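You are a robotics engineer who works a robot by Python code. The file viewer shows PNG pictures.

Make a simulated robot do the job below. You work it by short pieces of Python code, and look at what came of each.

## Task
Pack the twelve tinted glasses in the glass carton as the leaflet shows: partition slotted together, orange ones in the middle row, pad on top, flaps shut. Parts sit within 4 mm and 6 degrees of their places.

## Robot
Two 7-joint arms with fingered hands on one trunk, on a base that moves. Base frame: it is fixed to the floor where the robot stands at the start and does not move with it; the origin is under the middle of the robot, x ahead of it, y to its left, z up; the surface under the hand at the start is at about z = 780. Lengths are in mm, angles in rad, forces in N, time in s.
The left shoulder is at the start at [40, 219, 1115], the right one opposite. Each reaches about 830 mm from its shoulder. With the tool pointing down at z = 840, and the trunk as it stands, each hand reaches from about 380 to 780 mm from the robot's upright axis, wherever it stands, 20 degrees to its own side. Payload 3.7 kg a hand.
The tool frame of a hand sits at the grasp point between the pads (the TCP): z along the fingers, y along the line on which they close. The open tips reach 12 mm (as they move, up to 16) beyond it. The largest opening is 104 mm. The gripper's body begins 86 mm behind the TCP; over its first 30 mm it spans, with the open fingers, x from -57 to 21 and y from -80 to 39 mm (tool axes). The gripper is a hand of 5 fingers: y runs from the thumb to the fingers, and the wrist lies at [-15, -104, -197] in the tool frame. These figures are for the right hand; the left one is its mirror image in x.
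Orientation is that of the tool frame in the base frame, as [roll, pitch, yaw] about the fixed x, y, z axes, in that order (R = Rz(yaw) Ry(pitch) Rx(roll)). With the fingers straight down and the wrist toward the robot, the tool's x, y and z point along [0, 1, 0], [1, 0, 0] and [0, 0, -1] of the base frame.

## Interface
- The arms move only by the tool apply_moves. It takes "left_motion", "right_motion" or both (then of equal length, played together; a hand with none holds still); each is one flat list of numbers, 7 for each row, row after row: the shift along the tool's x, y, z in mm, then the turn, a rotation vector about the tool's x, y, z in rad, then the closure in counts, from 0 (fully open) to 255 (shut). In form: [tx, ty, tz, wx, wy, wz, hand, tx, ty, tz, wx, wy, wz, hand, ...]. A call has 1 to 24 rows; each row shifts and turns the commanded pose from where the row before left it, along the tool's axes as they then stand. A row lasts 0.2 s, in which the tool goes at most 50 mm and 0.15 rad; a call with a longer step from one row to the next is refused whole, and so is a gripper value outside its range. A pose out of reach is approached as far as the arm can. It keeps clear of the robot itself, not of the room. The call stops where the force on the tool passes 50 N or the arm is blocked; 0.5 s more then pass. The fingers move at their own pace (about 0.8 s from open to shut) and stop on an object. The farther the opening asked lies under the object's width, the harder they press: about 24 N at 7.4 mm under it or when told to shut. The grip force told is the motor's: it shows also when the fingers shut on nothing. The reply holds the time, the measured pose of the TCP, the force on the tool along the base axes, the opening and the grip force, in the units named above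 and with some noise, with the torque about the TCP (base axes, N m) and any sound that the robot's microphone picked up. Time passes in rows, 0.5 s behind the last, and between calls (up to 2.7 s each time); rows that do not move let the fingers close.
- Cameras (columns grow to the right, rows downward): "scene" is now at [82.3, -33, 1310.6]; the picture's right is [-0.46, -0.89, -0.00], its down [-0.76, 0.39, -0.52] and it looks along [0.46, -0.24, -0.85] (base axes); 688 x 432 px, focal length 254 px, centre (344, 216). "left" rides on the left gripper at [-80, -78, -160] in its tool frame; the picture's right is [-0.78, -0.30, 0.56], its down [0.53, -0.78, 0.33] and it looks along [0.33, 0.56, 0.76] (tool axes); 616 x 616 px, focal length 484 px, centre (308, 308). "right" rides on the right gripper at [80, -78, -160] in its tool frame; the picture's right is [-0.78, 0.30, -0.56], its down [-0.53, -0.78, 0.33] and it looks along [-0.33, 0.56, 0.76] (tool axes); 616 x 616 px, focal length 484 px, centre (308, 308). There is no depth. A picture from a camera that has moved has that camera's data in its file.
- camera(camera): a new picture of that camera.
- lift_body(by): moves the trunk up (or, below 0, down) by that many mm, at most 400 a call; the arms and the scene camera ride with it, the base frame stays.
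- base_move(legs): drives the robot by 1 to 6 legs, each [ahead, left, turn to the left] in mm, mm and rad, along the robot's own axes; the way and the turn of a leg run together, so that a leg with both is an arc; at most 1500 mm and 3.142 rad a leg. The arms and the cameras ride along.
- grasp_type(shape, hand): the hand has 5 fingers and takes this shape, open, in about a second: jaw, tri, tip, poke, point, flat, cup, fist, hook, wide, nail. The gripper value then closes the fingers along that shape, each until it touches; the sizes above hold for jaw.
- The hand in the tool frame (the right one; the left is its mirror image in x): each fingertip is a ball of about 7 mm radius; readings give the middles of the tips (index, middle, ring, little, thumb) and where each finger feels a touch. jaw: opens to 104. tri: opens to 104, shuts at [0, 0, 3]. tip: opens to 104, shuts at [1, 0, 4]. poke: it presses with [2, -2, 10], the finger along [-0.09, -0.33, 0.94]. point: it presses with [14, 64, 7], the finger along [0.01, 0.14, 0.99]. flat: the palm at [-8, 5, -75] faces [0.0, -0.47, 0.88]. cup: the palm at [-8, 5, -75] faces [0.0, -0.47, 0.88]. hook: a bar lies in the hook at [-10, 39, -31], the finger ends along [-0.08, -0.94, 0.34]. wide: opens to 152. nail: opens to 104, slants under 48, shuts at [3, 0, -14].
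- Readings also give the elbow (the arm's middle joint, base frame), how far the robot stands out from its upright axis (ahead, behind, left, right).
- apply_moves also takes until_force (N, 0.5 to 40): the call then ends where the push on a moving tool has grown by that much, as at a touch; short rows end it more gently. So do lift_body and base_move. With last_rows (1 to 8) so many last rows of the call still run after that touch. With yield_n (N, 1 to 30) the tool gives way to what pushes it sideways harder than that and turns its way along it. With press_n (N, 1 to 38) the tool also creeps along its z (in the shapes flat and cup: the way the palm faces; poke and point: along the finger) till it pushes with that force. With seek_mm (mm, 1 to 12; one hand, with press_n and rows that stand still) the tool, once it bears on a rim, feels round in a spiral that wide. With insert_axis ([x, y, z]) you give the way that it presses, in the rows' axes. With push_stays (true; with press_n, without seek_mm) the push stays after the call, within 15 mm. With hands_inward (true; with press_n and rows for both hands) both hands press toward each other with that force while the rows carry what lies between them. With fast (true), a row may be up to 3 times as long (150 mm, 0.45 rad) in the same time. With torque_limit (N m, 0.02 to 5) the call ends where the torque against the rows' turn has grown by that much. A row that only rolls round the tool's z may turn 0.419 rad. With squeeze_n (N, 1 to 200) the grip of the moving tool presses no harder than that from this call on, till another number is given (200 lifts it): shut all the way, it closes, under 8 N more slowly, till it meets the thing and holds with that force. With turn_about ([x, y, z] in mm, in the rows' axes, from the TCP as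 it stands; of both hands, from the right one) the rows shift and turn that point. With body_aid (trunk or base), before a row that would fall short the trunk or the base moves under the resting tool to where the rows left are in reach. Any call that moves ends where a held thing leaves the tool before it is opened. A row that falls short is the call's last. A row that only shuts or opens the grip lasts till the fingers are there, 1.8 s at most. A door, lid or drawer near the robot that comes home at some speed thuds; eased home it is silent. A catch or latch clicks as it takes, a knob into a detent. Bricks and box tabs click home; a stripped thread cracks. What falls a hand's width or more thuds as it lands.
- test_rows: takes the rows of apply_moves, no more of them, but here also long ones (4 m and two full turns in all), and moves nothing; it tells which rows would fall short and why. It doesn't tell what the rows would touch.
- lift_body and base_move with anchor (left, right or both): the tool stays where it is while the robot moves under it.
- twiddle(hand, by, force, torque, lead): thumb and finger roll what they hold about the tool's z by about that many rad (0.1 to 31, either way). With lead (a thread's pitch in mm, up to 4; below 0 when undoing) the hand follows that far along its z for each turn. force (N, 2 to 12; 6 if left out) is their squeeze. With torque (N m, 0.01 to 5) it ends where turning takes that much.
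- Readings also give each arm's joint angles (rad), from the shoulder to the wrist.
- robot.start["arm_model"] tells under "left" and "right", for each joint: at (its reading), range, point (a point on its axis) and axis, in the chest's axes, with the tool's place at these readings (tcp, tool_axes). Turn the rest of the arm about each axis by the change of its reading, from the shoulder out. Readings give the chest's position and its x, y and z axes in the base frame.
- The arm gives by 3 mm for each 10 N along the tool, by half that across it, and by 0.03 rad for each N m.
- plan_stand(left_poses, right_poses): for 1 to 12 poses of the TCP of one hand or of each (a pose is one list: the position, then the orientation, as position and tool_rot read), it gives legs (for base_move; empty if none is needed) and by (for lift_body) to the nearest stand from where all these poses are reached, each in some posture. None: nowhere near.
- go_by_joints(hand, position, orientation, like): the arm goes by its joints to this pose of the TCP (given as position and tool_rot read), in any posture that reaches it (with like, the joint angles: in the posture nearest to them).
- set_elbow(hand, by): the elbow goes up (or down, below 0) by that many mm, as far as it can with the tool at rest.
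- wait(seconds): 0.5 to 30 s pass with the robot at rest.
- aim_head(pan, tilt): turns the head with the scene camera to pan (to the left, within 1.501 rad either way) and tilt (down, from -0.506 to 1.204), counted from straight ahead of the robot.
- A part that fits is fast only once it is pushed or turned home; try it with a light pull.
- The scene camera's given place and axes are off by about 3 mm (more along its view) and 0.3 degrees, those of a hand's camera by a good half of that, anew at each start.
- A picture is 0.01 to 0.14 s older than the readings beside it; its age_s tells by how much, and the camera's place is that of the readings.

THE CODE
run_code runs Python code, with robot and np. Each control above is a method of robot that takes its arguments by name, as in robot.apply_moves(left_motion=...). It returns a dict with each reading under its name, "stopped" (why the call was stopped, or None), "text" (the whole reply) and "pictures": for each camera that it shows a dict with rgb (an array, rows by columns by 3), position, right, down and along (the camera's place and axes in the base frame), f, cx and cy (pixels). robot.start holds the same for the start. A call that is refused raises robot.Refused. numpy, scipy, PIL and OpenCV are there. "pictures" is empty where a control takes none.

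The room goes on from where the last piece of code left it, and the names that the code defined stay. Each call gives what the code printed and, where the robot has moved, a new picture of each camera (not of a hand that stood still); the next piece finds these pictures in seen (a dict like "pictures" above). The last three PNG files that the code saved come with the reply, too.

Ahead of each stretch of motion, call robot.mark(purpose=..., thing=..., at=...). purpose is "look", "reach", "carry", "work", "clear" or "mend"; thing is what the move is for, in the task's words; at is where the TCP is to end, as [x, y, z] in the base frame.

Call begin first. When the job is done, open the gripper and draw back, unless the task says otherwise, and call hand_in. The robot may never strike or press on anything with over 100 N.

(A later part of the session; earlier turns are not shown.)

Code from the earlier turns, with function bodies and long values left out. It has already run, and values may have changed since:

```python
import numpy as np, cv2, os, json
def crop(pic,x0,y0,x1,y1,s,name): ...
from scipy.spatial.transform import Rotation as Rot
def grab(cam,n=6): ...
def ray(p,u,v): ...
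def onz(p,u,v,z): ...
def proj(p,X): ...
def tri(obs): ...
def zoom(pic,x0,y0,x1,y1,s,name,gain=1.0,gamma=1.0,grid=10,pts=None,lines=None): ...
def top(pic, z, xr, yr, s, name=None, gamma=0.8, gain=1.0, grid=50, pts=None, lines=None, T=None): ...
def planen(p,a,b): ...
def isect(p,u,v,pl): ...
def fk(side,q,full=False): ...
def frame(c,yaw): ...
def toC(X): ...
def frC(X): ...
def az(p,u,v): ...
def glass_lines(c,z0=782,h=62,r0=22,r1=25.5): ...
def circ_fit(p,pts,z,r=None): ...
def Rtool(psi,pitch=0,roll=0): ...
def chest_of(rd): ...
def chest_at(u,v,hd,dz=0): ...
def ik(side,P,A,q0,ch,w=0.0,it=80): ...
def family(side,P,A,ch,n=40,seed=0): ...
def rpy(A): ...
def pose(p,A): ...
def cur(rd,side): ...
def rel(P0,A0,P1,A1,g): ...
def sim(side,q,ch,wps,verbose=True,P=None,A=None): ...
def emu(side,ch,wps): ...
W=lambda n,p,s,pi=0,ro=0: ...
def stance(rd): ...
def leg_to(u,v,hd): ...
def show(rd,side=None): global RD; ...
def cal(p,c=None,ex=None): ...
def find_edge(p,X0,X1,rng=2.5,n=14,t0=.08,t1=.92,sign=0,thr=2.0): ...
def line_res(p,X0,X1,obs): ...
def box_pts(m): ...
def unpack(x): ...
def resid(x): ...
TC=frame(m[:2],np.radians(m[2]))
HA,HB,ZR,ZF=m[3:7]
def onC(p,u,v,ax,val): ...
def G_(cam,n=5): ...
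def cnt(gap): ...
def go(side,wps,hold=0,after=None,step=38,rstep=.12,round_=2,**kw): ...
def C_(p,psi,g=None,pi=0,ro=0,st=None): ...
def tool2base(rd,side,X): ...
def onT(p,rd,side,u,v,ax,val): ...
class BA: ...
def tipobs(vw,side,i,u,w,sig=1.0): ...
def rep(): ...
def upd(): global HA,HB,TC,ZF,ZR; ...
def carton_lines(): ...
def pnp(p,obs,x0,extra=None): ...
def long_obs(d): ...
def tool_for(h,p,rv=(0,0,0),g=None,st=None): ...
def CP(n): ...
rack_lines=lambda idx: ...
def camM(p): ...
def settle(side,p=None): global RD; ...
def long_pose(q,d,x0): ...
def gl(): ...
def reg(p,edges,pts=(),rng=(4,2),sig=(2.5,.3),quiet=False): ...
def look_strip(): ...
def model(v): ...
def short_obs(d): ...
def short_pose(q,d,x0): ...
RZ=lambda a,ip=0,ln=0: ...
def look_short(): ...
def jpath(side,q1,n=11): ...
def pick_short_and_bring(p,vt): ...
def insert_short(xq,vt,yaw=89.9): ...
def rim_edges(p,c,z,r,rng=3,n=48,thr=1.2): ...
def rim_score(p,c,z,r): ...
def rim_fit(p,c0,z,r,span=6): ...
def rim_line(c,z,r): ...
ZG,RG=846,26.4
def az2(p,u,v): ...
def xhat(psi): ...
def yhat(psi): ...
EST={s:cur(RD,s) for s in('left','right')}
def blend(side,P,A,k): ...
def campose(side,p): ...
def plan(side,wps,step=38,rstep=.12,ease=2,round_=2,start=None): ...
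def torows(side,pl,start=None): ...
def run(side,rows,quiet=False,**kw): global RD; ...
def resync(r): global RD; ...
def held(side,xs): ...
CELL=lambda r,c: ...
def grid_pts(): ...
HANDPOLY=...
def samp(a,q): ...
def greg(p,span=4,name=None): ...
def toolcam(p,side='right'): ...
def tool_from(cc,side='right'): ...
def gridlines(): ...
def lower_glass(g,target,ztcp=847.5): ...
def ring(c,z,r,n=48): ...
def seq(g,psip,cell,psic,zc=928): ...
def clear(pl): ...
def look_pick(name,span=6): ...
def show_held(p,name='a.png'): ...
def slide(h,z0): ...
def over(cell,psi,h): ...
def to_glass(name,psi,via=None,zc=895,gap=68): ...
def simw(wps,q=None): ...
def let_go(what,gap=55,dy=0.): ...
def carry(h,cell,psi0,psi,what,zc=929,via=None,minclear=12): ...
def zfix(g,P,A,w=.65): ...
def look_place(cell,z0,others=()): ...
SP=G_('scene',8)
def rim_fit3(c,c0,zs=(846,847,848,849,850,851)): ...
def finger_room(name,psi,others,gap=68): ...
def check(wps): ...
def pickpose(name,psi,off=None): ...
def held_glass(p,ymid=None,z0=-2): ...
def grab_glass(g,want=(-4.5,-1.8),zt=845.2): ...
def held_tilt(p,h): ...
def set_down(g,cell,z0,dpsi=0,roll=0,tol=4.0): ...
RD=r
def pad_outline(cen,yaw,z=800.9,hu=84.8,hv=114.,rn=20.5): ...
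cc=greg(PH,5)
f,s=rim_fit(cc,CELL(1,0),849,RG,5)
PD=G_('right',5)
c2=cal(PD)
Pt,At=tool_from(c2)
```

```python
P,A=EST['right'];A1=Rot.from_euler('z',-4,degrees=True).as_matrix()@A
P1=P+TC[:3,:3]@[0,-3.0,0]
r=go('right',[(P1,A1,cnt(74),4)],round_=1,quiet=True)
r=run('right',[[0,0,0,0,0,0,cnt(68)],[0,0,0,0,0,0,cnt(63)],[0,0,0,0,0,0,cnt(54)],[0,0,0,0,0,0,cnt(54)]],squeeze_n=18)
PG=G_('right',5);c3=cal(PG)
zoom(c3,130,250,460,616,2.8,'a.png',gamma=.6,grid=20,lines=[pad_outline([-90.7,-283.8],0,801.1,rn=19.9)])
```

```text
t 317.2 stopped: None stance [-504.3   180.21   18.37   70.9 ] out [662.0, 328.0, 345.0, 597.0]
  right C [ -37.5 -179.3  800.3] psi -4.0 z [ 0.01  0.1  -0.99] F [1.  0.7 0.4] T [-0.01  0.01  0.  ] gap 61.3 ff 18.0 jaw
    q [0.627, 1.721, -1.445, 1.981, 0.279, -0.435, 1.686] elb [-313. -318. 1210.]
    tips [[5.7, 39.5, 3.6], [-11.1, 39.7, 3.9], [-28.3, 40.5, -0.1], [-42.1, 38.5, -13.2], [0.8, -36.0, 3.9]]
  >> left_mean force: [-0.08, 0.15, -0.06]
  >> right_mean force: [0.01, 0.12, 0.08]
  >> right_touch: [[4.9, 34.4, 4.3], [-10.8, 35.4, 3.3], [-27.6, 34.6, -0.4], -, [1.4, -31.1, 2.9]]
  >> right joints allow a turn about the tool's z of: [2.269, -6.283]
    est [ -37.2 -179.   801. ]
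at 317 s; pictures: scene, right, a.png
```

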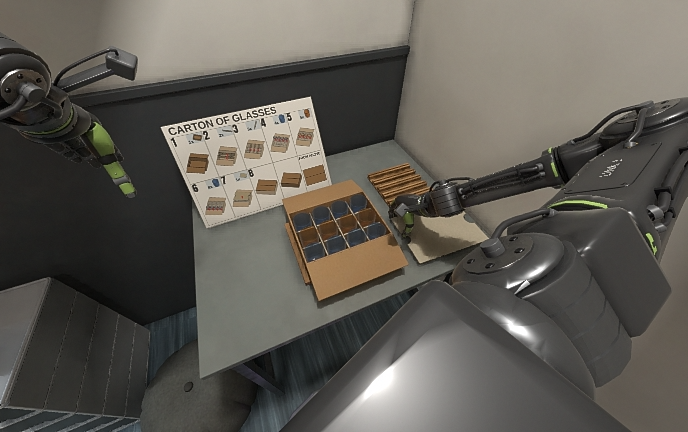

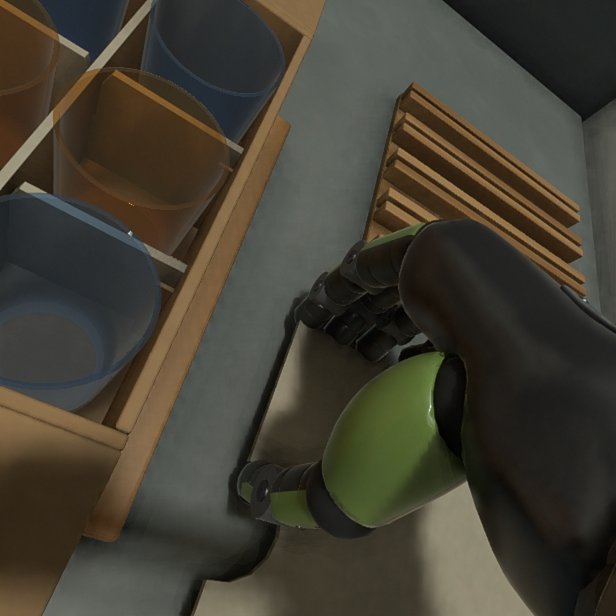

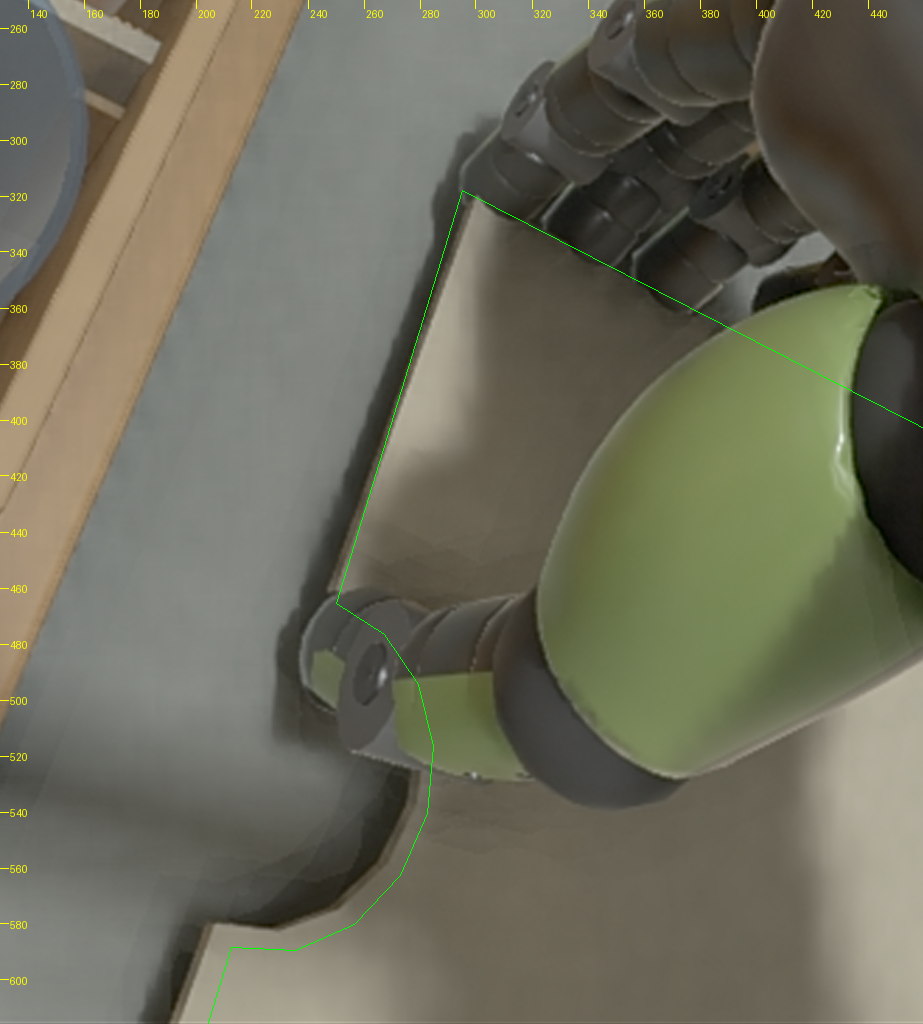

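```python
SG0=G_('scene',6)
robot.mark(purpose="carry",thing="pad onto the glasses",at=[float(v) for v in frC([55,105,866])])
P,A=EST['right']
r=go('right',[(P+[0,0,22],A,None,8)],round_=1,hold=2)
SG1=G_('scene',6);PG1=G_('right',5)
zoom(cal(SG0),380,180,500,280,7,'a.png',gamma=.8,grid=10)
zoom(cal(SG1),380,180,500,280,7,'b.png',gamma=.8,grid=10)
```

```text
t 318.9 stopped: None stance [-504.4   180.19   18.37   70.9 ] out [662.0, 328.0, 345.0, 595.0]
  right C [ -37.4 -177.4  824.3] psi -4.0 z [ 0.01  0.1  -0.99] F [-0.1 -0.1 -0.7] T [ 0.02 -0.02 -0.02] gap 58.7 ff 15.0 jaw
    q [0.611, 1.773, -1.386, 2.025, 0.386, -0.438, 1.6] elb [-323. -321. 1223.]
    tips [[6.0, 37.9, 4.4], [-10.7, 39.1, 3.7], [-26.4, 39.5, 0.1], [-43.2, 36.0, -12.4], [0.2, -37.7, 3.5]]
  >> left_mean force: [-0.06, 0.1, 0.06]
  >> right_mean force: [-0.27, -0.02, -0.21]
  >> right_touch: [[5.8, 33.3, 3.8], [-11.3, 33.8, 4.3], [-27.6, 34.6, -0.1], -, [-0.5, -31.0, 2.8]]
  >> right joints allow a turn about the tool's z of: [2.269, -2.094]
    est [ -37.3 -178.6  823.3]
at 319 s; pictures: scene, right, a.png, b.png
```

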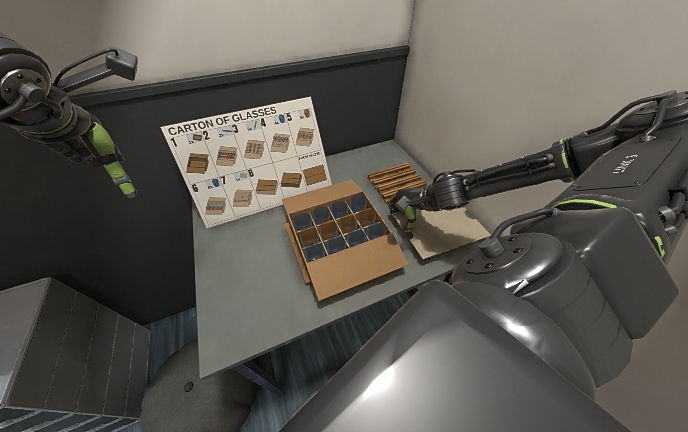

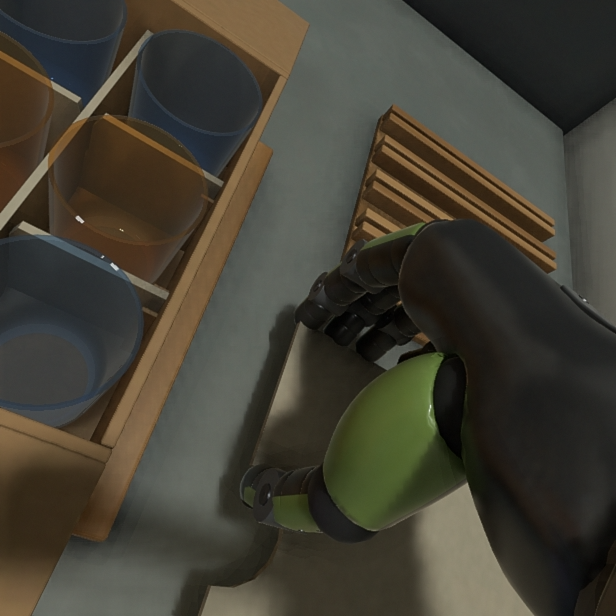

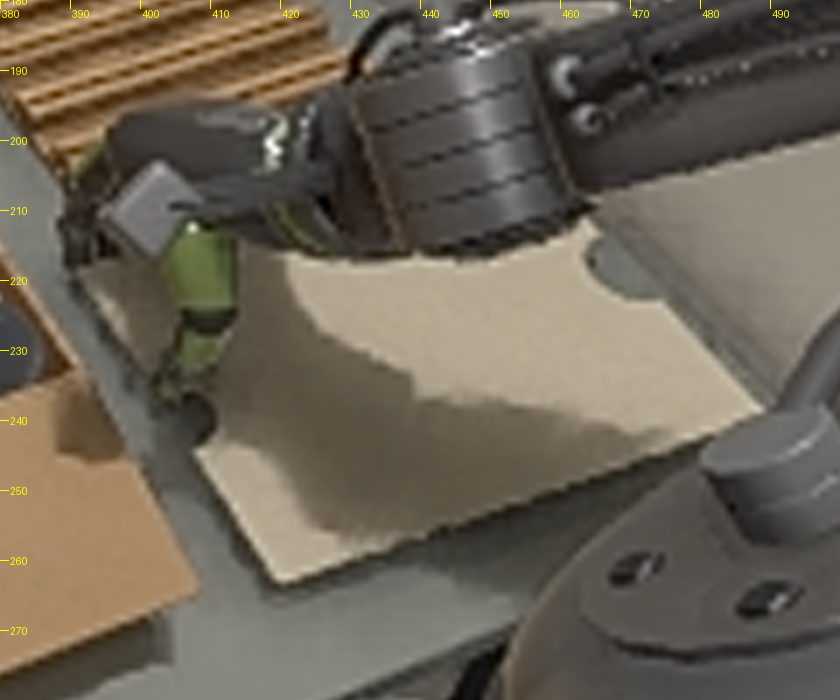

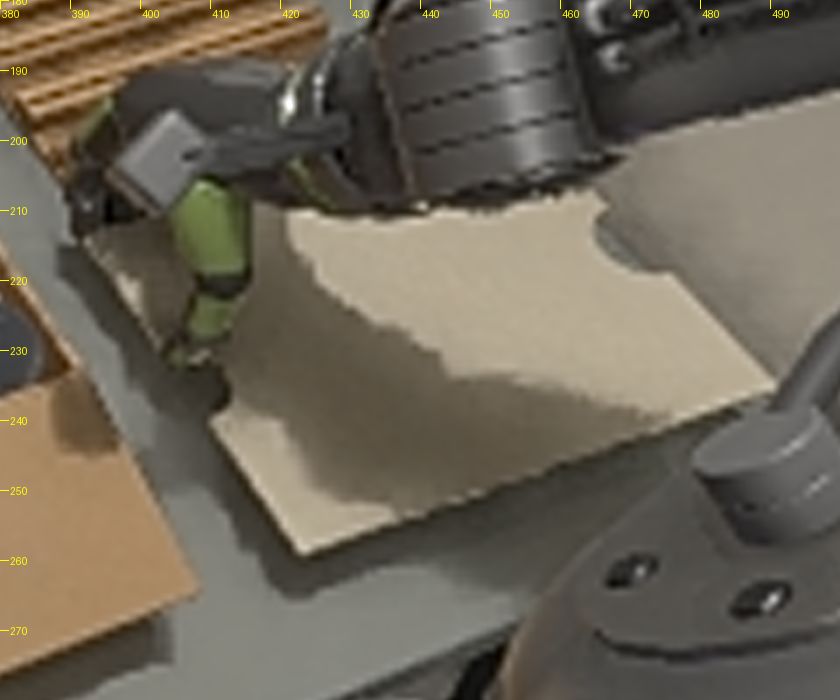

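```python
from scipy.optimize import least_squares
def pad_poly(hu=84.9,hv=114.2,rn=19.9):
    th=np.linspace(0,np.pi,9)
    return np.array([(hu,hv)]+[(rn*np.cos(a),hv-rn*np.sin(a)) for a in th]+[(-hu,hv),(-hu,-hv)]+[(-rn*np.cos(a),-hv+rn*np.sin(a)) for a in th]+[(hu,-hv),(hu,hv)])
def pad_X(x,L):
    R_=Rot.from_euler('xyz',x[3:6],degrees=True).as_matrix()   # roll about u, pitch about v, yaw
    return np.c_[L,np.zeros(len(L))]@R_.T+x[:3]
def samples(poly,step):
    S=[];T=[]
    for a,b in zip(poly[:-1],poly[1:]):
        l=np.linalg.norm(b-a);n=max(1,int(l/step))
        for k in range(n): S.append(a+(b-a)*(k+.5)/n);T.append((b-a)/l)
    return np.array(S),np.array(T)
def pad_fit(pics,x0,rng=(6,4,2.5,2),prior=None,excl=None):
    x=np.array(x0,float);S,T=samples(pad_poly(),3.5)
    ims=[np.log(cv2.GaussianBlur(np.asarray(c['rgb'],np.float32),(0,0),.6)+10) for c in pics]
    for R_ in rng:
        obs=[]
        for c,a in zip(pics,ims):
            sc=c['f']/484;q=proj(c,frC(pad_X(x,S)));q2=proj(c,frC(pad_X(x,S+T)));t=q2-q;t/=np.linalg.norm(t,axis=1)[:,None];n=np.c_[-t[:,1],t[:,0]]
            H,W_=a.shape[:2];ok=(q[:,0]>6)&(q[:,0]<W_-6)&(q[:,1]>6)&(q[:,1]<H-6)
            if H==616: ok&=np.array([cv2.pointPolygonTest(HANDPOLY,(float(u),float(v)),True)<0 for u,v in q])
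            ds=np.arange(-R_,R_+.01,.2)*max(sc,.6)
            G=np.array([np.linalg.norm(samp(a,q+(d+.6)*n)-samp(a,q+(d-.6)*n),axis=1) for d in ds])
            k=G.argmax(0);gm=G.max(0);ok&=(gm>.10)&(k>0)&(k<len(ds)-1)
            obs.append((c,S[ok],q[ok]+ds[k[ok]][:,None]*n[ok],n[ok]))
        def res(y):
            r=[np.sum((proj(c,frC(pad_X(y,s)))-q)*n,1) for c,s,q,n in obs]
            if prior is not None: r.append(prior(y))
            return np.concatenate(r)
        o=least_squares(res,x,loss='cauchy',f_scale=.5);x=o.x
    print('pad',x.round(2),'n',[len(o_[1]) for o_ in obs],'med res %.2f'%np.median(np.abs(o.fun)))
    print('   corners FL,NL,NR,FR',pad_X(x,np.array([(84.9,114.2),(-84.9,114.2),(-84.9,-114.2),(84.9,-114.2)])).round(1).tolist())
    return x
def padline(x): return [frC(pad_X(x,pad_poly()))]
x0=pad_fit([cal(SP)],[-90,-284,801,0,0,0],prior=lambda y:np.r_[y[2]-801,y[3],y[4]]*10)
x1=pad_fit([cal(SG0),cal(PG)],[-95,-283,801,0,0,-2.5])
x2=pad_fit([cal(SG1),cal(PG1)],x1+[0,0,20,1.5,0,0])
zoom(cal(SG1),380,180,500,280,7,'a.png',gamma=.8,grid=10,lines=padline(x2))
zoom(cal(PG1),130,250,460,616,2.4,'b.png',gamma=.6,grid=20,lines=padline(x2))
```

```text
pad [ -89.92 -283.46  801.     -0.19   -0.01   -0.05] n [216] med res 0.23
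   corners FL,NL,NR,FR [[-4.9, -169.3, 800.6], [-174.7, -169.2, 800.6], [-174.9, -397.6, 801.4], [-5.1, -397.7, 801.4]]
pad [ -93.23 -282.05  800.38   -0.63   -1.44   -2.97] n [209, 23] med res 0.29
   corners FL,NL,NR,FR [[-2.5, -172.4, 801.3], [-172.0, -163.6, 797.0], [-183.9, -391.7, 799.5], [-14.4, -400.5, 803.8]]
pad [ -91.89 -284.35  815.09    1.57    0.03   -2.04] n [205, 22] med res 0.23
   corners FL,NL,NR,FR [[-3.0, -173.3, 818.2], [-172.7, -167.2, 818.3], [-180.8, -395.4, 812.0], [-11.1, -401.5, 811.9]]
at 319 s; pictures: a.png, b.png
```

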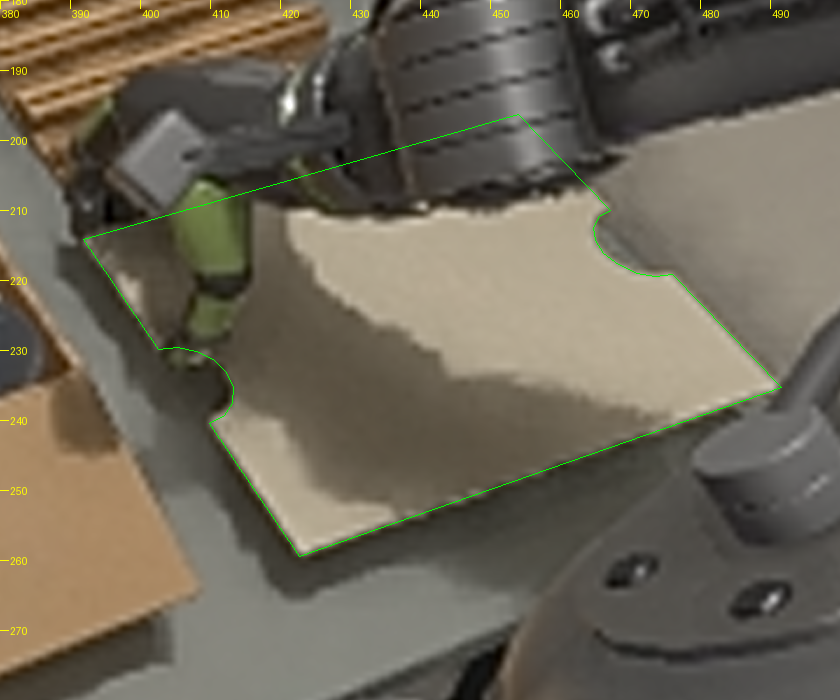

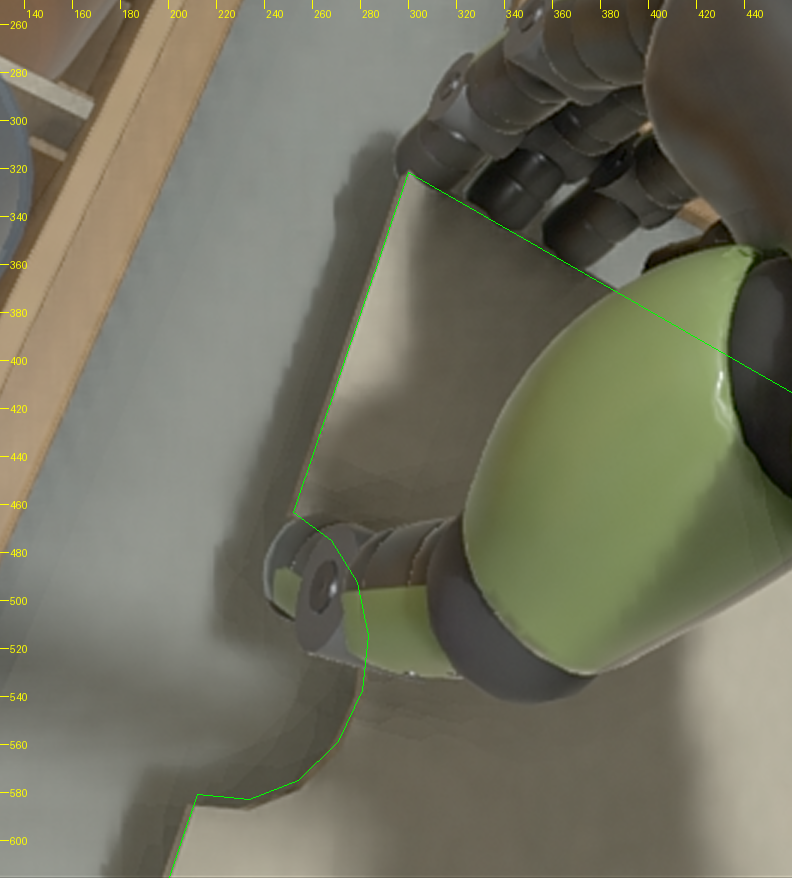

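```python
def padT(x):
    T=np.eye(4);T[:3,:3]=TC[:3,:3]@Rot.from_euler('xyz',x[3:6],degrees=True).as_matrix();T[:3,3]=frC(x[:3]);return T
def toolT(P,A):
    T=np.eye(4);T[:3,:3]=A;T[:3,3]=P;return T
def padx(T): return np.r_[toC(T[:3,3]),Rot.from_matrix(TC[:3,:3].T@T[:3,:3]).as_euler('xyz',degrees=True)]
def grip_prior(P,A,w=2.):
    a=toC(P+A@np.array([-11,34,2.0-1.5]));b=toC(P+A@np.array([0,-31,2.9-1.5]))
    def f(y):
        n=Rot.from_euler('xyz',y[3:6],degrees=True).as_matrix()[:,2];return w*np.r_[(a-y[:3])@n,(b-y[:3])@n]
    return f
P,A=EST['right']
x2=pad_fit([cal(SG1),cal(PG1)],x2+[0,0,2,1,0,0],prior=grip_prior(P,A))
TP=np.linalg.inv(toolT(P,A))@padT(x2)
def tool_for_pad(x):
    T=padT(np.array(x,float))@np.linalg.inv(TP);return T[:3,3],T[:3,:3]
xh=[1.8+4,4,880,2.0,-3.0,0]
Ph,Ah=tool_for_pad(xh);print(toC(Ph),pad_X(np.array(xh),np.array([(84.9,114.2),(-84.9,114.2),(-84.9,-114.2),(84.9,-114.2)])).round(1))
Am=Rot.from_rotvec(Rot.from_matrix(Ah@A.T).as_rotvec()*.3).as_matrix()@A
wps=[(P+[0,0,55],A,None,20),(P+TC[:3,:3]@[6,22,85],Am,None,24),(Ph+TC[:3,:3]@[-8,-25,22],Ah,None,30),(Ph,Ah,None,12)]
simw(wps);check(wps)
r=go('right',wps,hold=2)
SH=G_('scene',8);PH2=G_('right',6)
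P,A=EST['right'];x3=pad_fit([cal(SH),cal(PH2)],padx(toolT(P,A)@TP),prior=grip_prior(P,A))
zoom(cal(SH),270,170,420,310,6,'a.png',gamma=.8,grid=10,lines=padline(x3)+carton_lines()[:1])
zoom(cal(PH2),100,200,616,616,1.9,'b.png',gamma=.6,grid=20,lines=padline(x3)+carton_lines()[:1])
```

```text
pad [ -92.82 -283.04  817.78    2.12   -0.29   -1.82] n [199, 22] med res 0.22
   corners FL,NL,NR,FR [[-4.4, -171.7, 822.4], [-174.1, -166.3, 821.6], [-181.3, -394.4, 813.1], [-11.6, -399.8, 814.0]]
[ 57.7  110.18 887.77] [[  90.4  118.1  888.4]
 [ -79.2  118.1  879.5]
 [ -78.8 -110.1  871.6]
 [  90.8 -110.1  880.5]]
0          [ 0.55  1.9  -1.22  2.1   0.66 -0.44  1.41] elb [-339. -317. 1261.] vmin -320 err 0.0 marg 0.41
1          [ 0.53  1.93 -1.1   2.17  0.76 -0.52  1.35] elb [-342. -315. 1270.] vmin -316 err 0.0 marg 0.34
2          [ 0.79  0.98 -0.91  2.05  0.57 -1.43  1.28] elb [-182. -210. 1060.] vmin -317 err 0.0 marg 0.30
3          [ 0.79  0.88 -0.95  1.97  0.5  -1.42  1.29] elb [-173. -186. 1043.] vmin -198 err 0.0 marg 0.50
18 every row is in reach
t 323.4 stopped: None stance [-503.45  182.47   18.38   70.1 ] out [662.0, 328.0, 345.0, 533.0]
  right C [ 59.1 111.8 887.3] psi -2.4 z [ 0.05  0.09 -0.99] F [ 0.1 -0.1 -0.7] T [ 0.01 -0.05  0.  ] gap 59.4 ff 15.2 jaw
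    q [0.812, 0.892, -0.974, 1.979, 0.497, -1.421, 1.312] elb [-172. -185. 1048.]
    tips [[5.0, 37.4, 4.3], [-10.7, 39.1, 3.7], [-26.4, 39.5, 0.1], [-43.2, 36.0, -12.4], [-0.1, -35.4, 2.9]]
  >> left_mean force: [0.4, 0.14, 0.11]
  >> right_mean force: [0.0, -0.05, -0.34]
  >> right_touch: [[4.7, 34.5, 5.1], [-11.2, 34.0, 4.2], [-28.1, 34.8, 1.6], -, [-0.1, -30.4, 2.9]]
  >> right joints allow a turn about the tool's z of: [1.92, -3.84]
    est [ 58.  110.6 887.7]
pad [  5.03   6.54 876.78   3.66  -3.32  -0.52] n [176, 26] med res 0.33
   corners FL,NL,NR,FR [[90.4, 119.7, 889.0], [-79.1, 121.3, 879.2], [-80.3, -106.7, 864.6], [89.2, -108.2, 874.4]]
at 323 s; pictures: scene, right, a.png, b.png
```

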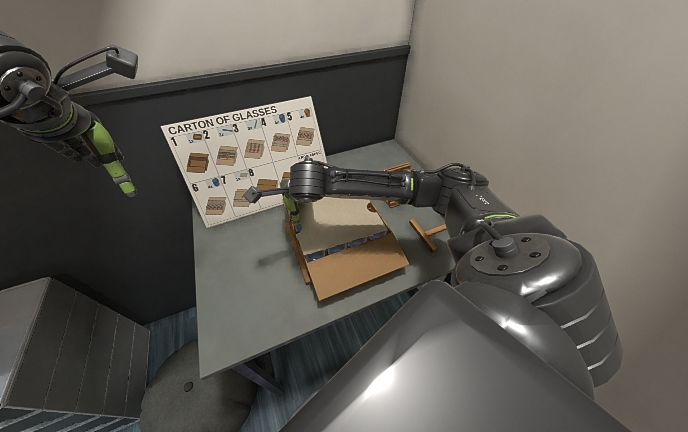

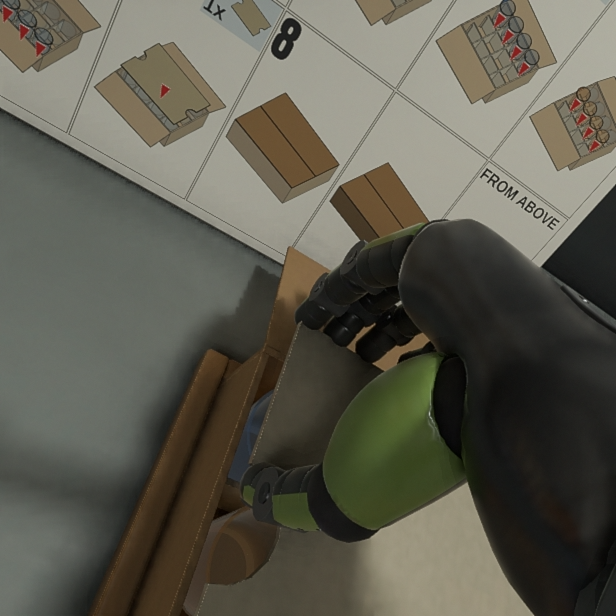

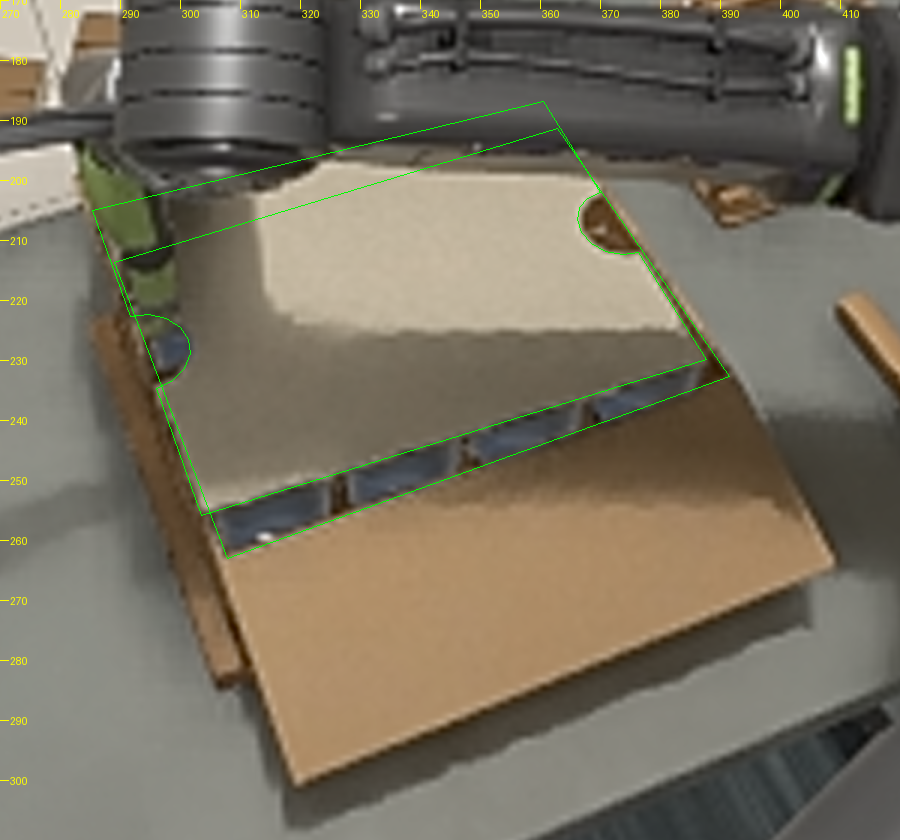

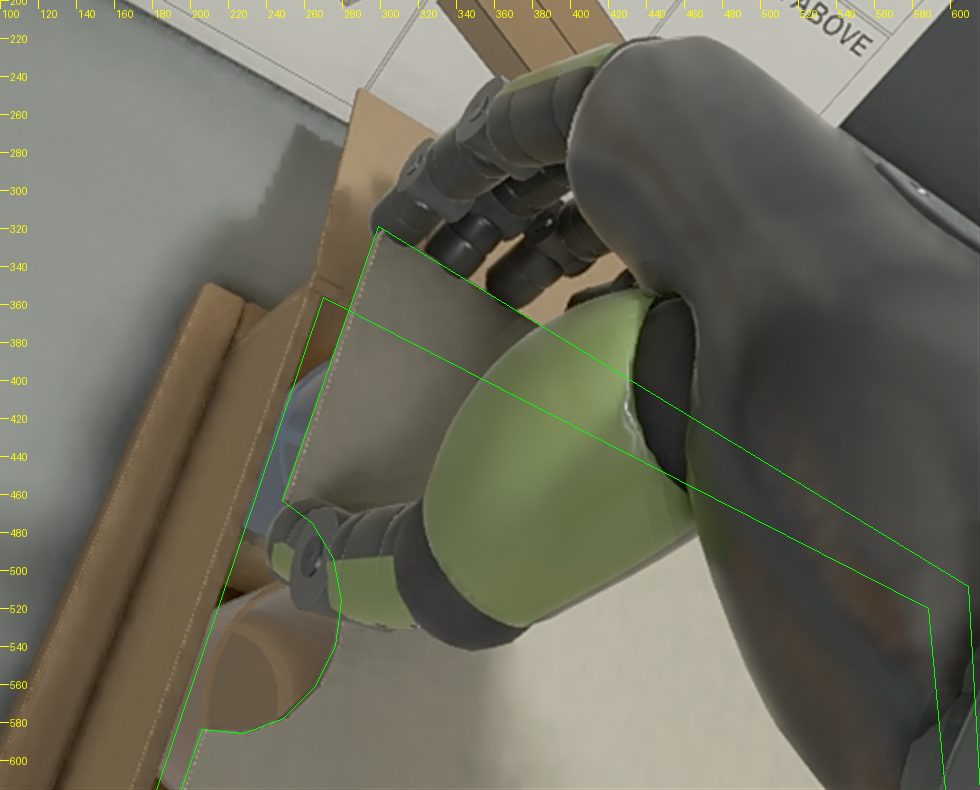

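```python
c4=cal(PH2)
zoom(c4,220,290,340,410,8,'a.png',gamma=.5,grid=10)
zoom(c4,150,440,300,616,5.5,'b.png',gamma=.5,grid=10)
zoom(cal(SH),280,190,400,280,8,'c.png',gamma=.7,grid=10)
```

```text
at 323 s; pictures: a.png, b.png, c.png
```

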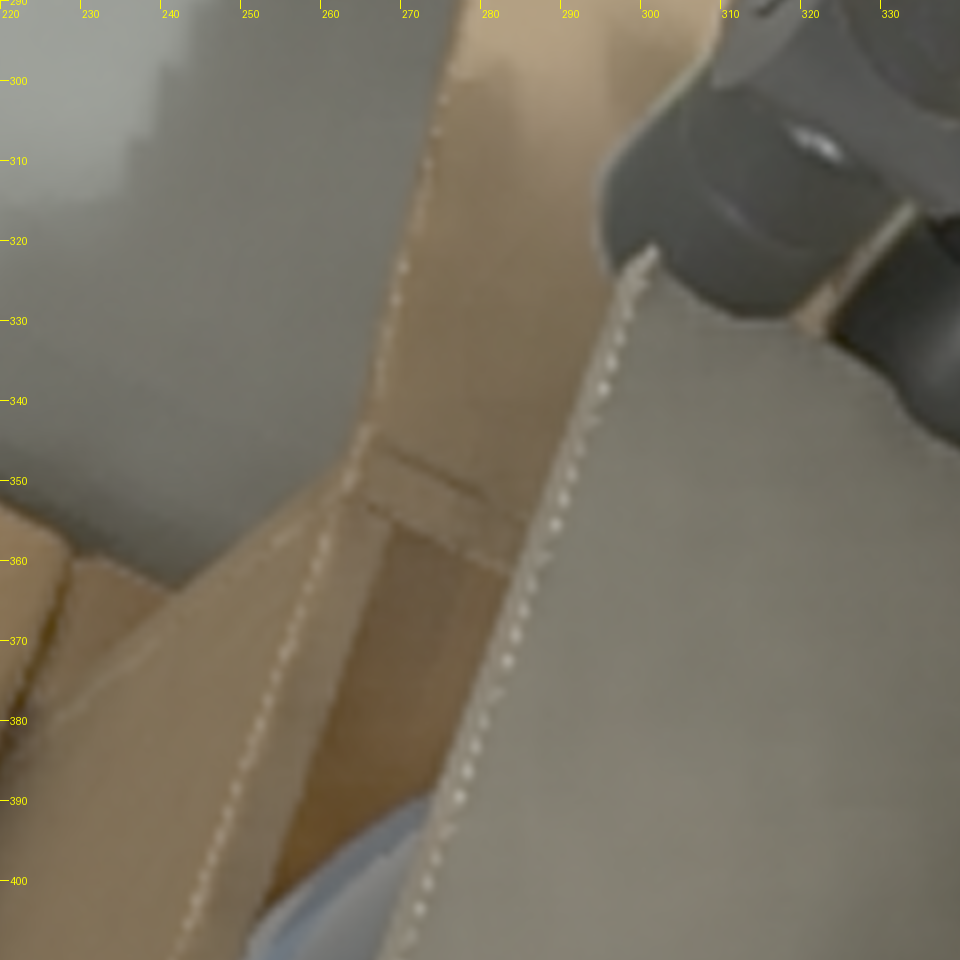

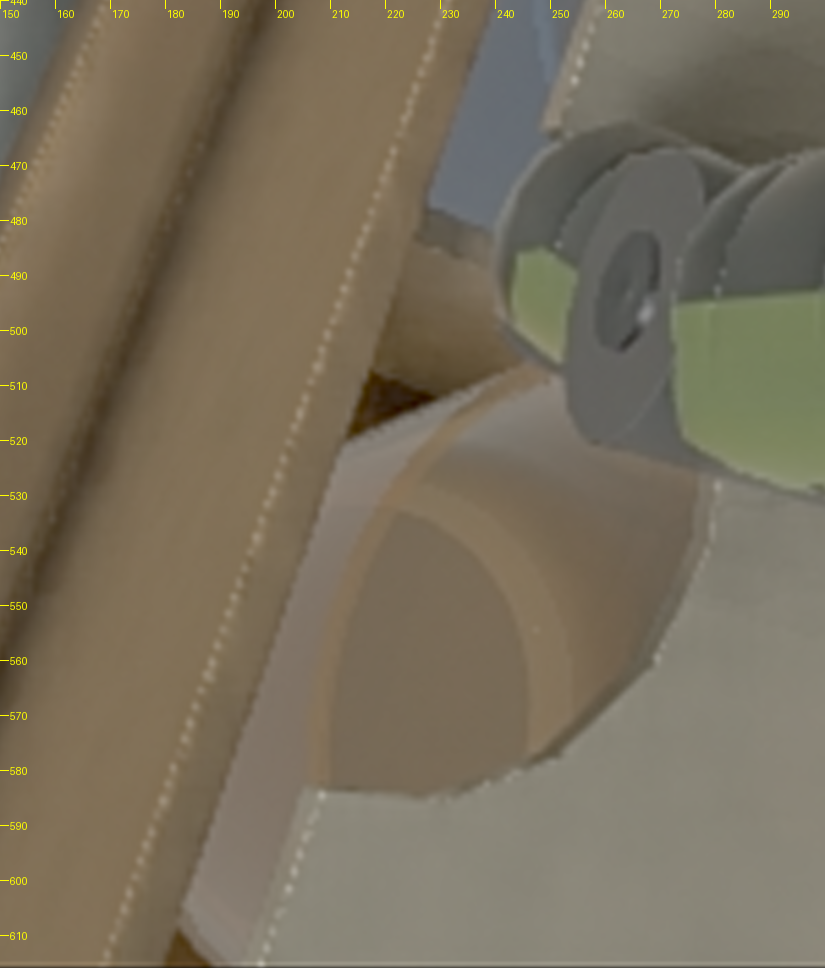

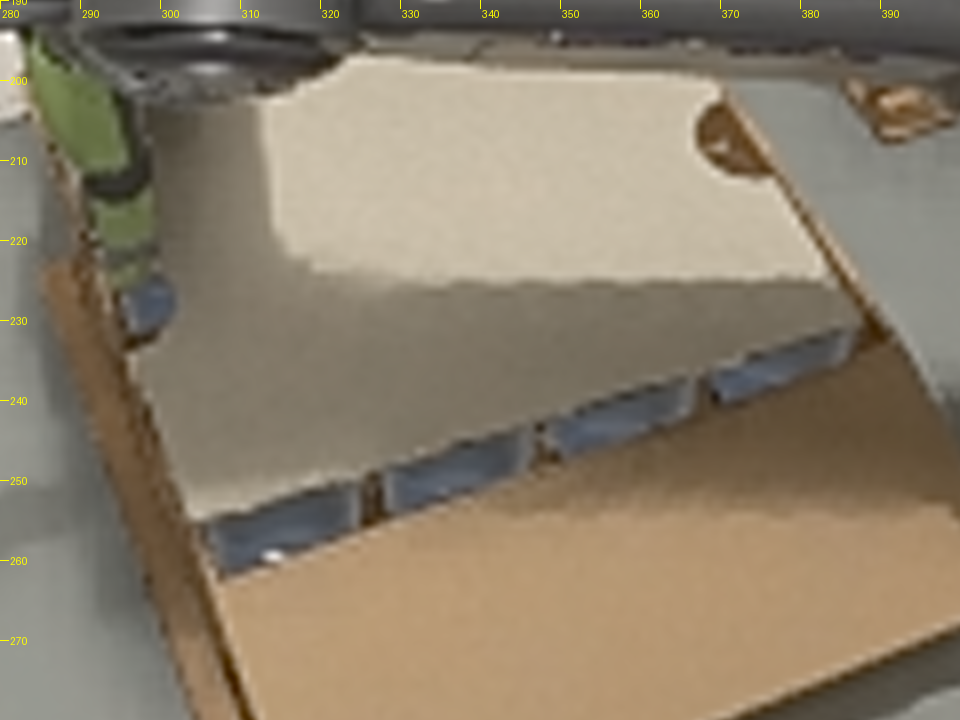

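```python
def on_pad(c,x,u,v):
    o,d=ray(c,u,v);T=padT(np.array(x));n=T[:3,2];return toC(o+d*((T[:3,3]-o)@n)/(d@n))
print('tool by cam',toC(tool_from(c4)[0]).round(1),'est',toC(EST['right'][0]).round(1))
for nm,(a,b) in dict(corner=(269.0,355.4),L1=(252.75,404),L2=(239.1,440),L3=(212.7,520),L4=(179.6,615.6),F=(283.75,362)).items(): print('carton',nm,toC(onz(c4,a,b,ZR)).round(1))
for nm,(a,b) in dict(FL=(302.1,320.6),L1=(271.5,408.1),L2=(256.4,449.1),nf=(251.8,464),nn=(208.5,584.4),L3=(197.3,615.1),Fe=(383,371)).items(): print('pad',nm,on_pad(c4,x3,a,b).round(1))
s_=cal(SH)
for nm,(a,b) in dict(NLc=(280+218/8,190+579/8),N1=(280+385/8,190+519/8),N2=(280+700/8,190+408/8),NRc=(280+888/8,190+338/8),R1=(280+775/8,190+175/8),R2=(280+860/8,190+298/8)).items(): print('scene carton',nm,toC(onz(s_,a,b,ZR)).round(1))
for nm,(a,b) in dict(NL=(280+188/8,190+522/8),N1=(280+365/8,190+478/8),N2=(280+700/8,190+372/8),NR=(280+860/8,190+321/8),R=(280+772/8,190+178/8)).items(): print('scene pad',nm,on_pad(s_,x3,a,b).round(1))
```

```text
tool by cam [ 57.3 110.8 887.4] est [ 58.  110.6 887.7]
carton corner [ 86.8 116.9 855.2]
carton L1 [ 60.4 116.7 855.2]
carton L2 [ 42.6 117.3 855.2]
carton L3 [  9.1 116.9 855.2]
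carton L4 [-23.8 117.  855.2]
carton F [ 87.3 108.6 855.2]
pad FL [ 90.6 118.3 888.9]
pad L1 [ 48.4 118.8 886.5]
pad L2 [ 31.5 119.3 885.5]
pad nf [ 25.9 119.1 885.2]
pad nn [-14.1 119.9 882.9]
pad L3 [-22.8 120.2 882.4]
pad Fe [ 89.8  71.  885.9]
scene carton NLc [-84.4 116.9 855.2]
scene carton N1 [-84.5  62.8 855.2]
scene carton N2 [-85.4 -45.6 855.2]
scene carton NRc [ -84.6 -115.7  855.2]
scene carton R1 [  -5.2 -115.5  855.2]
scene carton R2 [ -66.1 -115.5  855.2]
scene pad NL [-77.2 121.  879.2]
scene pad N1 [-81.   66.8 875.6]
scene pad N2 [-80.8 -46.9 868.4]
scene pad NR [ -80.6 -106.   864.6]
scene pad R [ -16.  -107.2  868.3]
at 323 s; pictures: none, as the robot has not moved
```

```python
P,A=EST['right']
dc=toC(P)-toC(tool_from(c4)[0])
xp=np.r_[np.array([4.05,5.6,876.8])+dc,3.66,-3.3,-0.85];CC=np.array([.4,.95])+dc[:2]
TP=np.linalg.inv(toolT(P,A))@padT(xp)
COR=np.array([(84.9,114.2),(-84.9,114.2),(-84.9,-114.2),(84.9,-114.2)])
xa=[CC[0]+2.5,CC[1]+2.5,871,2.3,-3.3,0];xb=[CC[0]+2.0,CC[1]+2.0,863.5,2.2,-3.3,0];xc=[CC[0]-.7,CC[1]-.5,859.0,2.0,-3.3,0]
for x in (xa,xb,xc):
    Pk,Ak=tool_for_pad(x);print(toC(Pk).round(1),pad_X(np.array(x),COR)[:,2].round(1),[round(float((Pk+Ak@np.array(t))[2]-7),1) for t in RD['right_fingertips']])
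wps=[tool_for_pad(xa)+(None,5),tool_for_pad(xb)+(None,4),tool_for_pad(xc)+(None,2.5)]
r=go('right',wps,round_=1,until_force=3.5)
SH3=G_('scene',8);PH3=G_('right',6);c5=cal(PH3)
zoom(cal(SH3),280,190,400,280,8,'a.png',gamma=.7,grid=10)
zoom(c5,150,280,420,616,3,'b.png',gamma=.55,grid=20)
```

```text
[ 55.5 109.4 879.1] [880.5 870.7 861.5 871.3] [869.9, 869.5, 872.0, 883.1, 867.5]
[ 55.  108.9 871.4] [872.8 863.  854.2 864. ] [862.2, 861.8, 864.3, 875.4, 859.8]
[ 52.3 106.4 866.5] [867.9 858.1 850.1 859.9] [857.4, 857.0, 859.6, 870.7, 854.9]
t 325.5 stopped: None stance [-503.45  182.47   18.37   70.5 ] out [662.0, 328.0, 345.0, 534.0]
  right C [ 51.3 105.8 864.8] psi -1.2 z [ 0.05  0.07 -1.  ] F [-0.6  0.1  0. ] T [-0.    0.03  0.  ] gap 58.1 ff 13.8 jaw
    q [0.787, 0.901, -1.018, 1.972, 0.464, -1.386, 1.318] elb [-180. -190. 1044.]
    tips [[5.0, 37.4, 4.3], [-10.7, 39.1, 3.7], [-27.4, 39.1, -0.2], [-43.2, 36.0, -12.4], [-0.1, -35.4, 2.9]]
  >> right_touch: [[5.0, 32.3, 4.1], [-11.1, 33.7, 4.5], [-27.2, 34.3, 2.4], -, [-0.6, -31.1, 2.5]]
  >> right joints allow a turn about the tool's z of: [1.92, -3.84]
    est [ 52.1 106.3 866.1]
at 325 s; pictures: scene, right, a.png, b.png
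```

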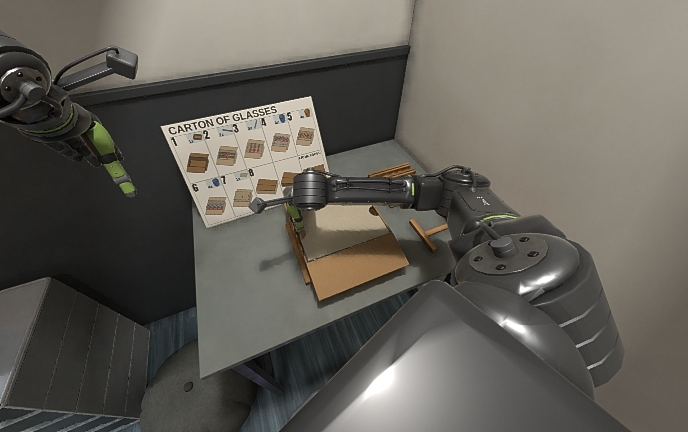

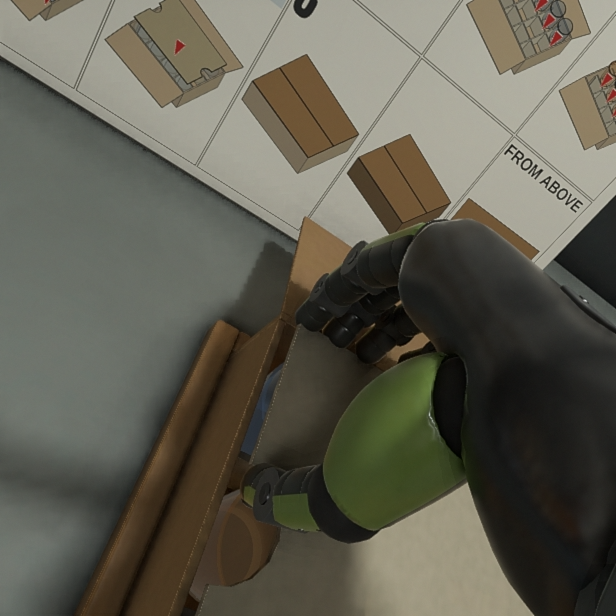

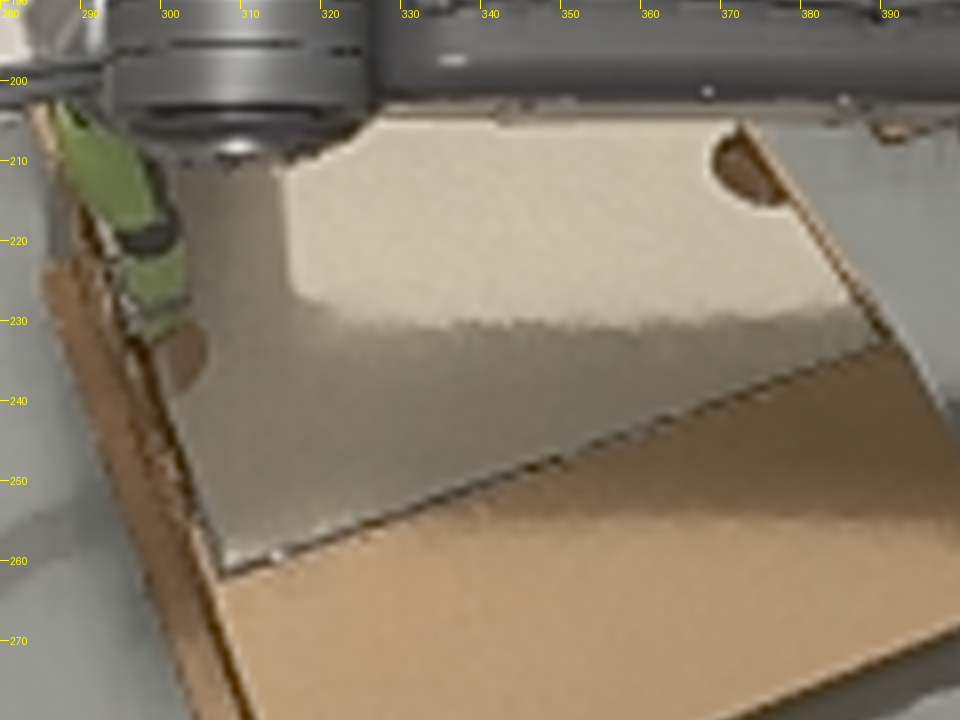

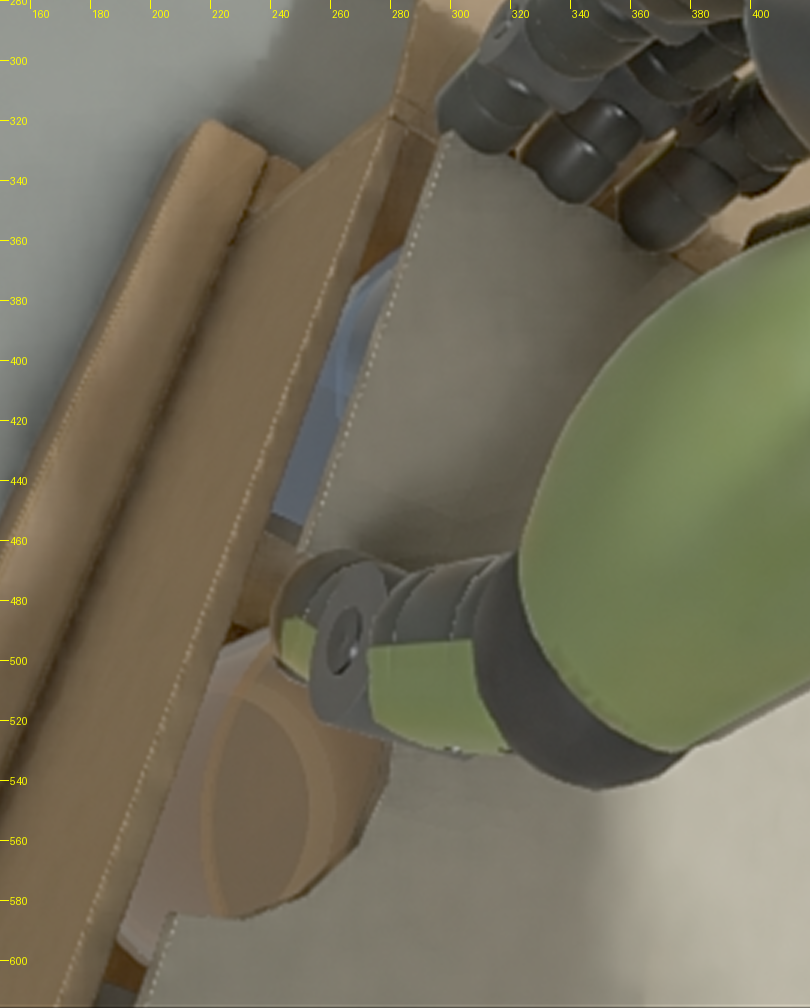

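```python
Pt,At=tool_from(c5);x5=padx(toolT(Pt,At)@TP);print(toC(Pt).round(1),x5.round(2))
for nm,(a,b) in dict(corner=(284.3,323.3),L1=(266.7,377.3),L2=(240,451.7),L3=(189,591)).items(): print('carton',nm,toC(onz(c5,a,b,ZR)).round(1))
for nm,(a,b) in dict(FL=(300.7,324.3),L1=(252.7,458.3),nn=(208.3,585),L3=(197.3,615),Fe=(383,371.5)).items(): print('pad',nm,on_pad(c5,x5,a,b).round(1))
x6=pad_fit([cal(SH3),c5],x5,prior=grip_prior(Pt,At))
```

```text
[ 51.3 106.7 865.6] [ -0.13   0.33 858.05   2.14  -3.03   0.26]
carton corner [ 86.3 118.3 855.2]
carton L1 [ 57.9 117.4 855.2]
carton L2 [ 24.6 117.4 855.2]
carton L3 [-23.4 117.8 855.2]
pad FL [ 82.3 114.9 866.7]
pad L1 [ 21.6 114.8 863.5]
pad nn [-20.5 114.4 861.3]
pad L3 [-29.  114.5 860.8]
pad Fe [ 84.3  67.4 865. ]
pad [ -0.1    0.69 859.3    1.67  -0.76   0.25] n [187, 28] med res 0.32
   corners FL,NL,NR,FR [[84.3, 115.2, 863.7], [-85.5, 114.5, 861.5], [-84.4, -113.8, 854.9], [85.3, -113.1, 857.1]]
at 325 s; pictures: none, as the robot has not moved
```

```python
P,A=EST['right']
robot.mark(purpose="clear",thing="pad",at=[float(v) for v in P+[0,0,30]])
r=run('right',[[0,0,0,0,0,0,cnt(66)],[0,0,0,0,0,0,cnt(72)],[0,0,0,0,0,0,cnt(74)]],quiet=True)
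print(r['right_finger_gap'],r.get('right_touch'),r['right_ft_force'],[l for l in r['text'].split('\n') if 'sound' in l or 'hear' in l])
SH4=G_('scene',8);PH4=G_('right',6);c6=cal(PH4)
zoom(cal(SH4),280,190,400,280,8,'a.png',gamma=.7,grid=10)
zoom(c6,150,280,420,616,3,'b.png',gamma=.55,grid=20)
```

```text
75.7 None [-0.1, -0.5, -0.3] []
at 327 s; pictures: scene, right, a.png, b.png
```

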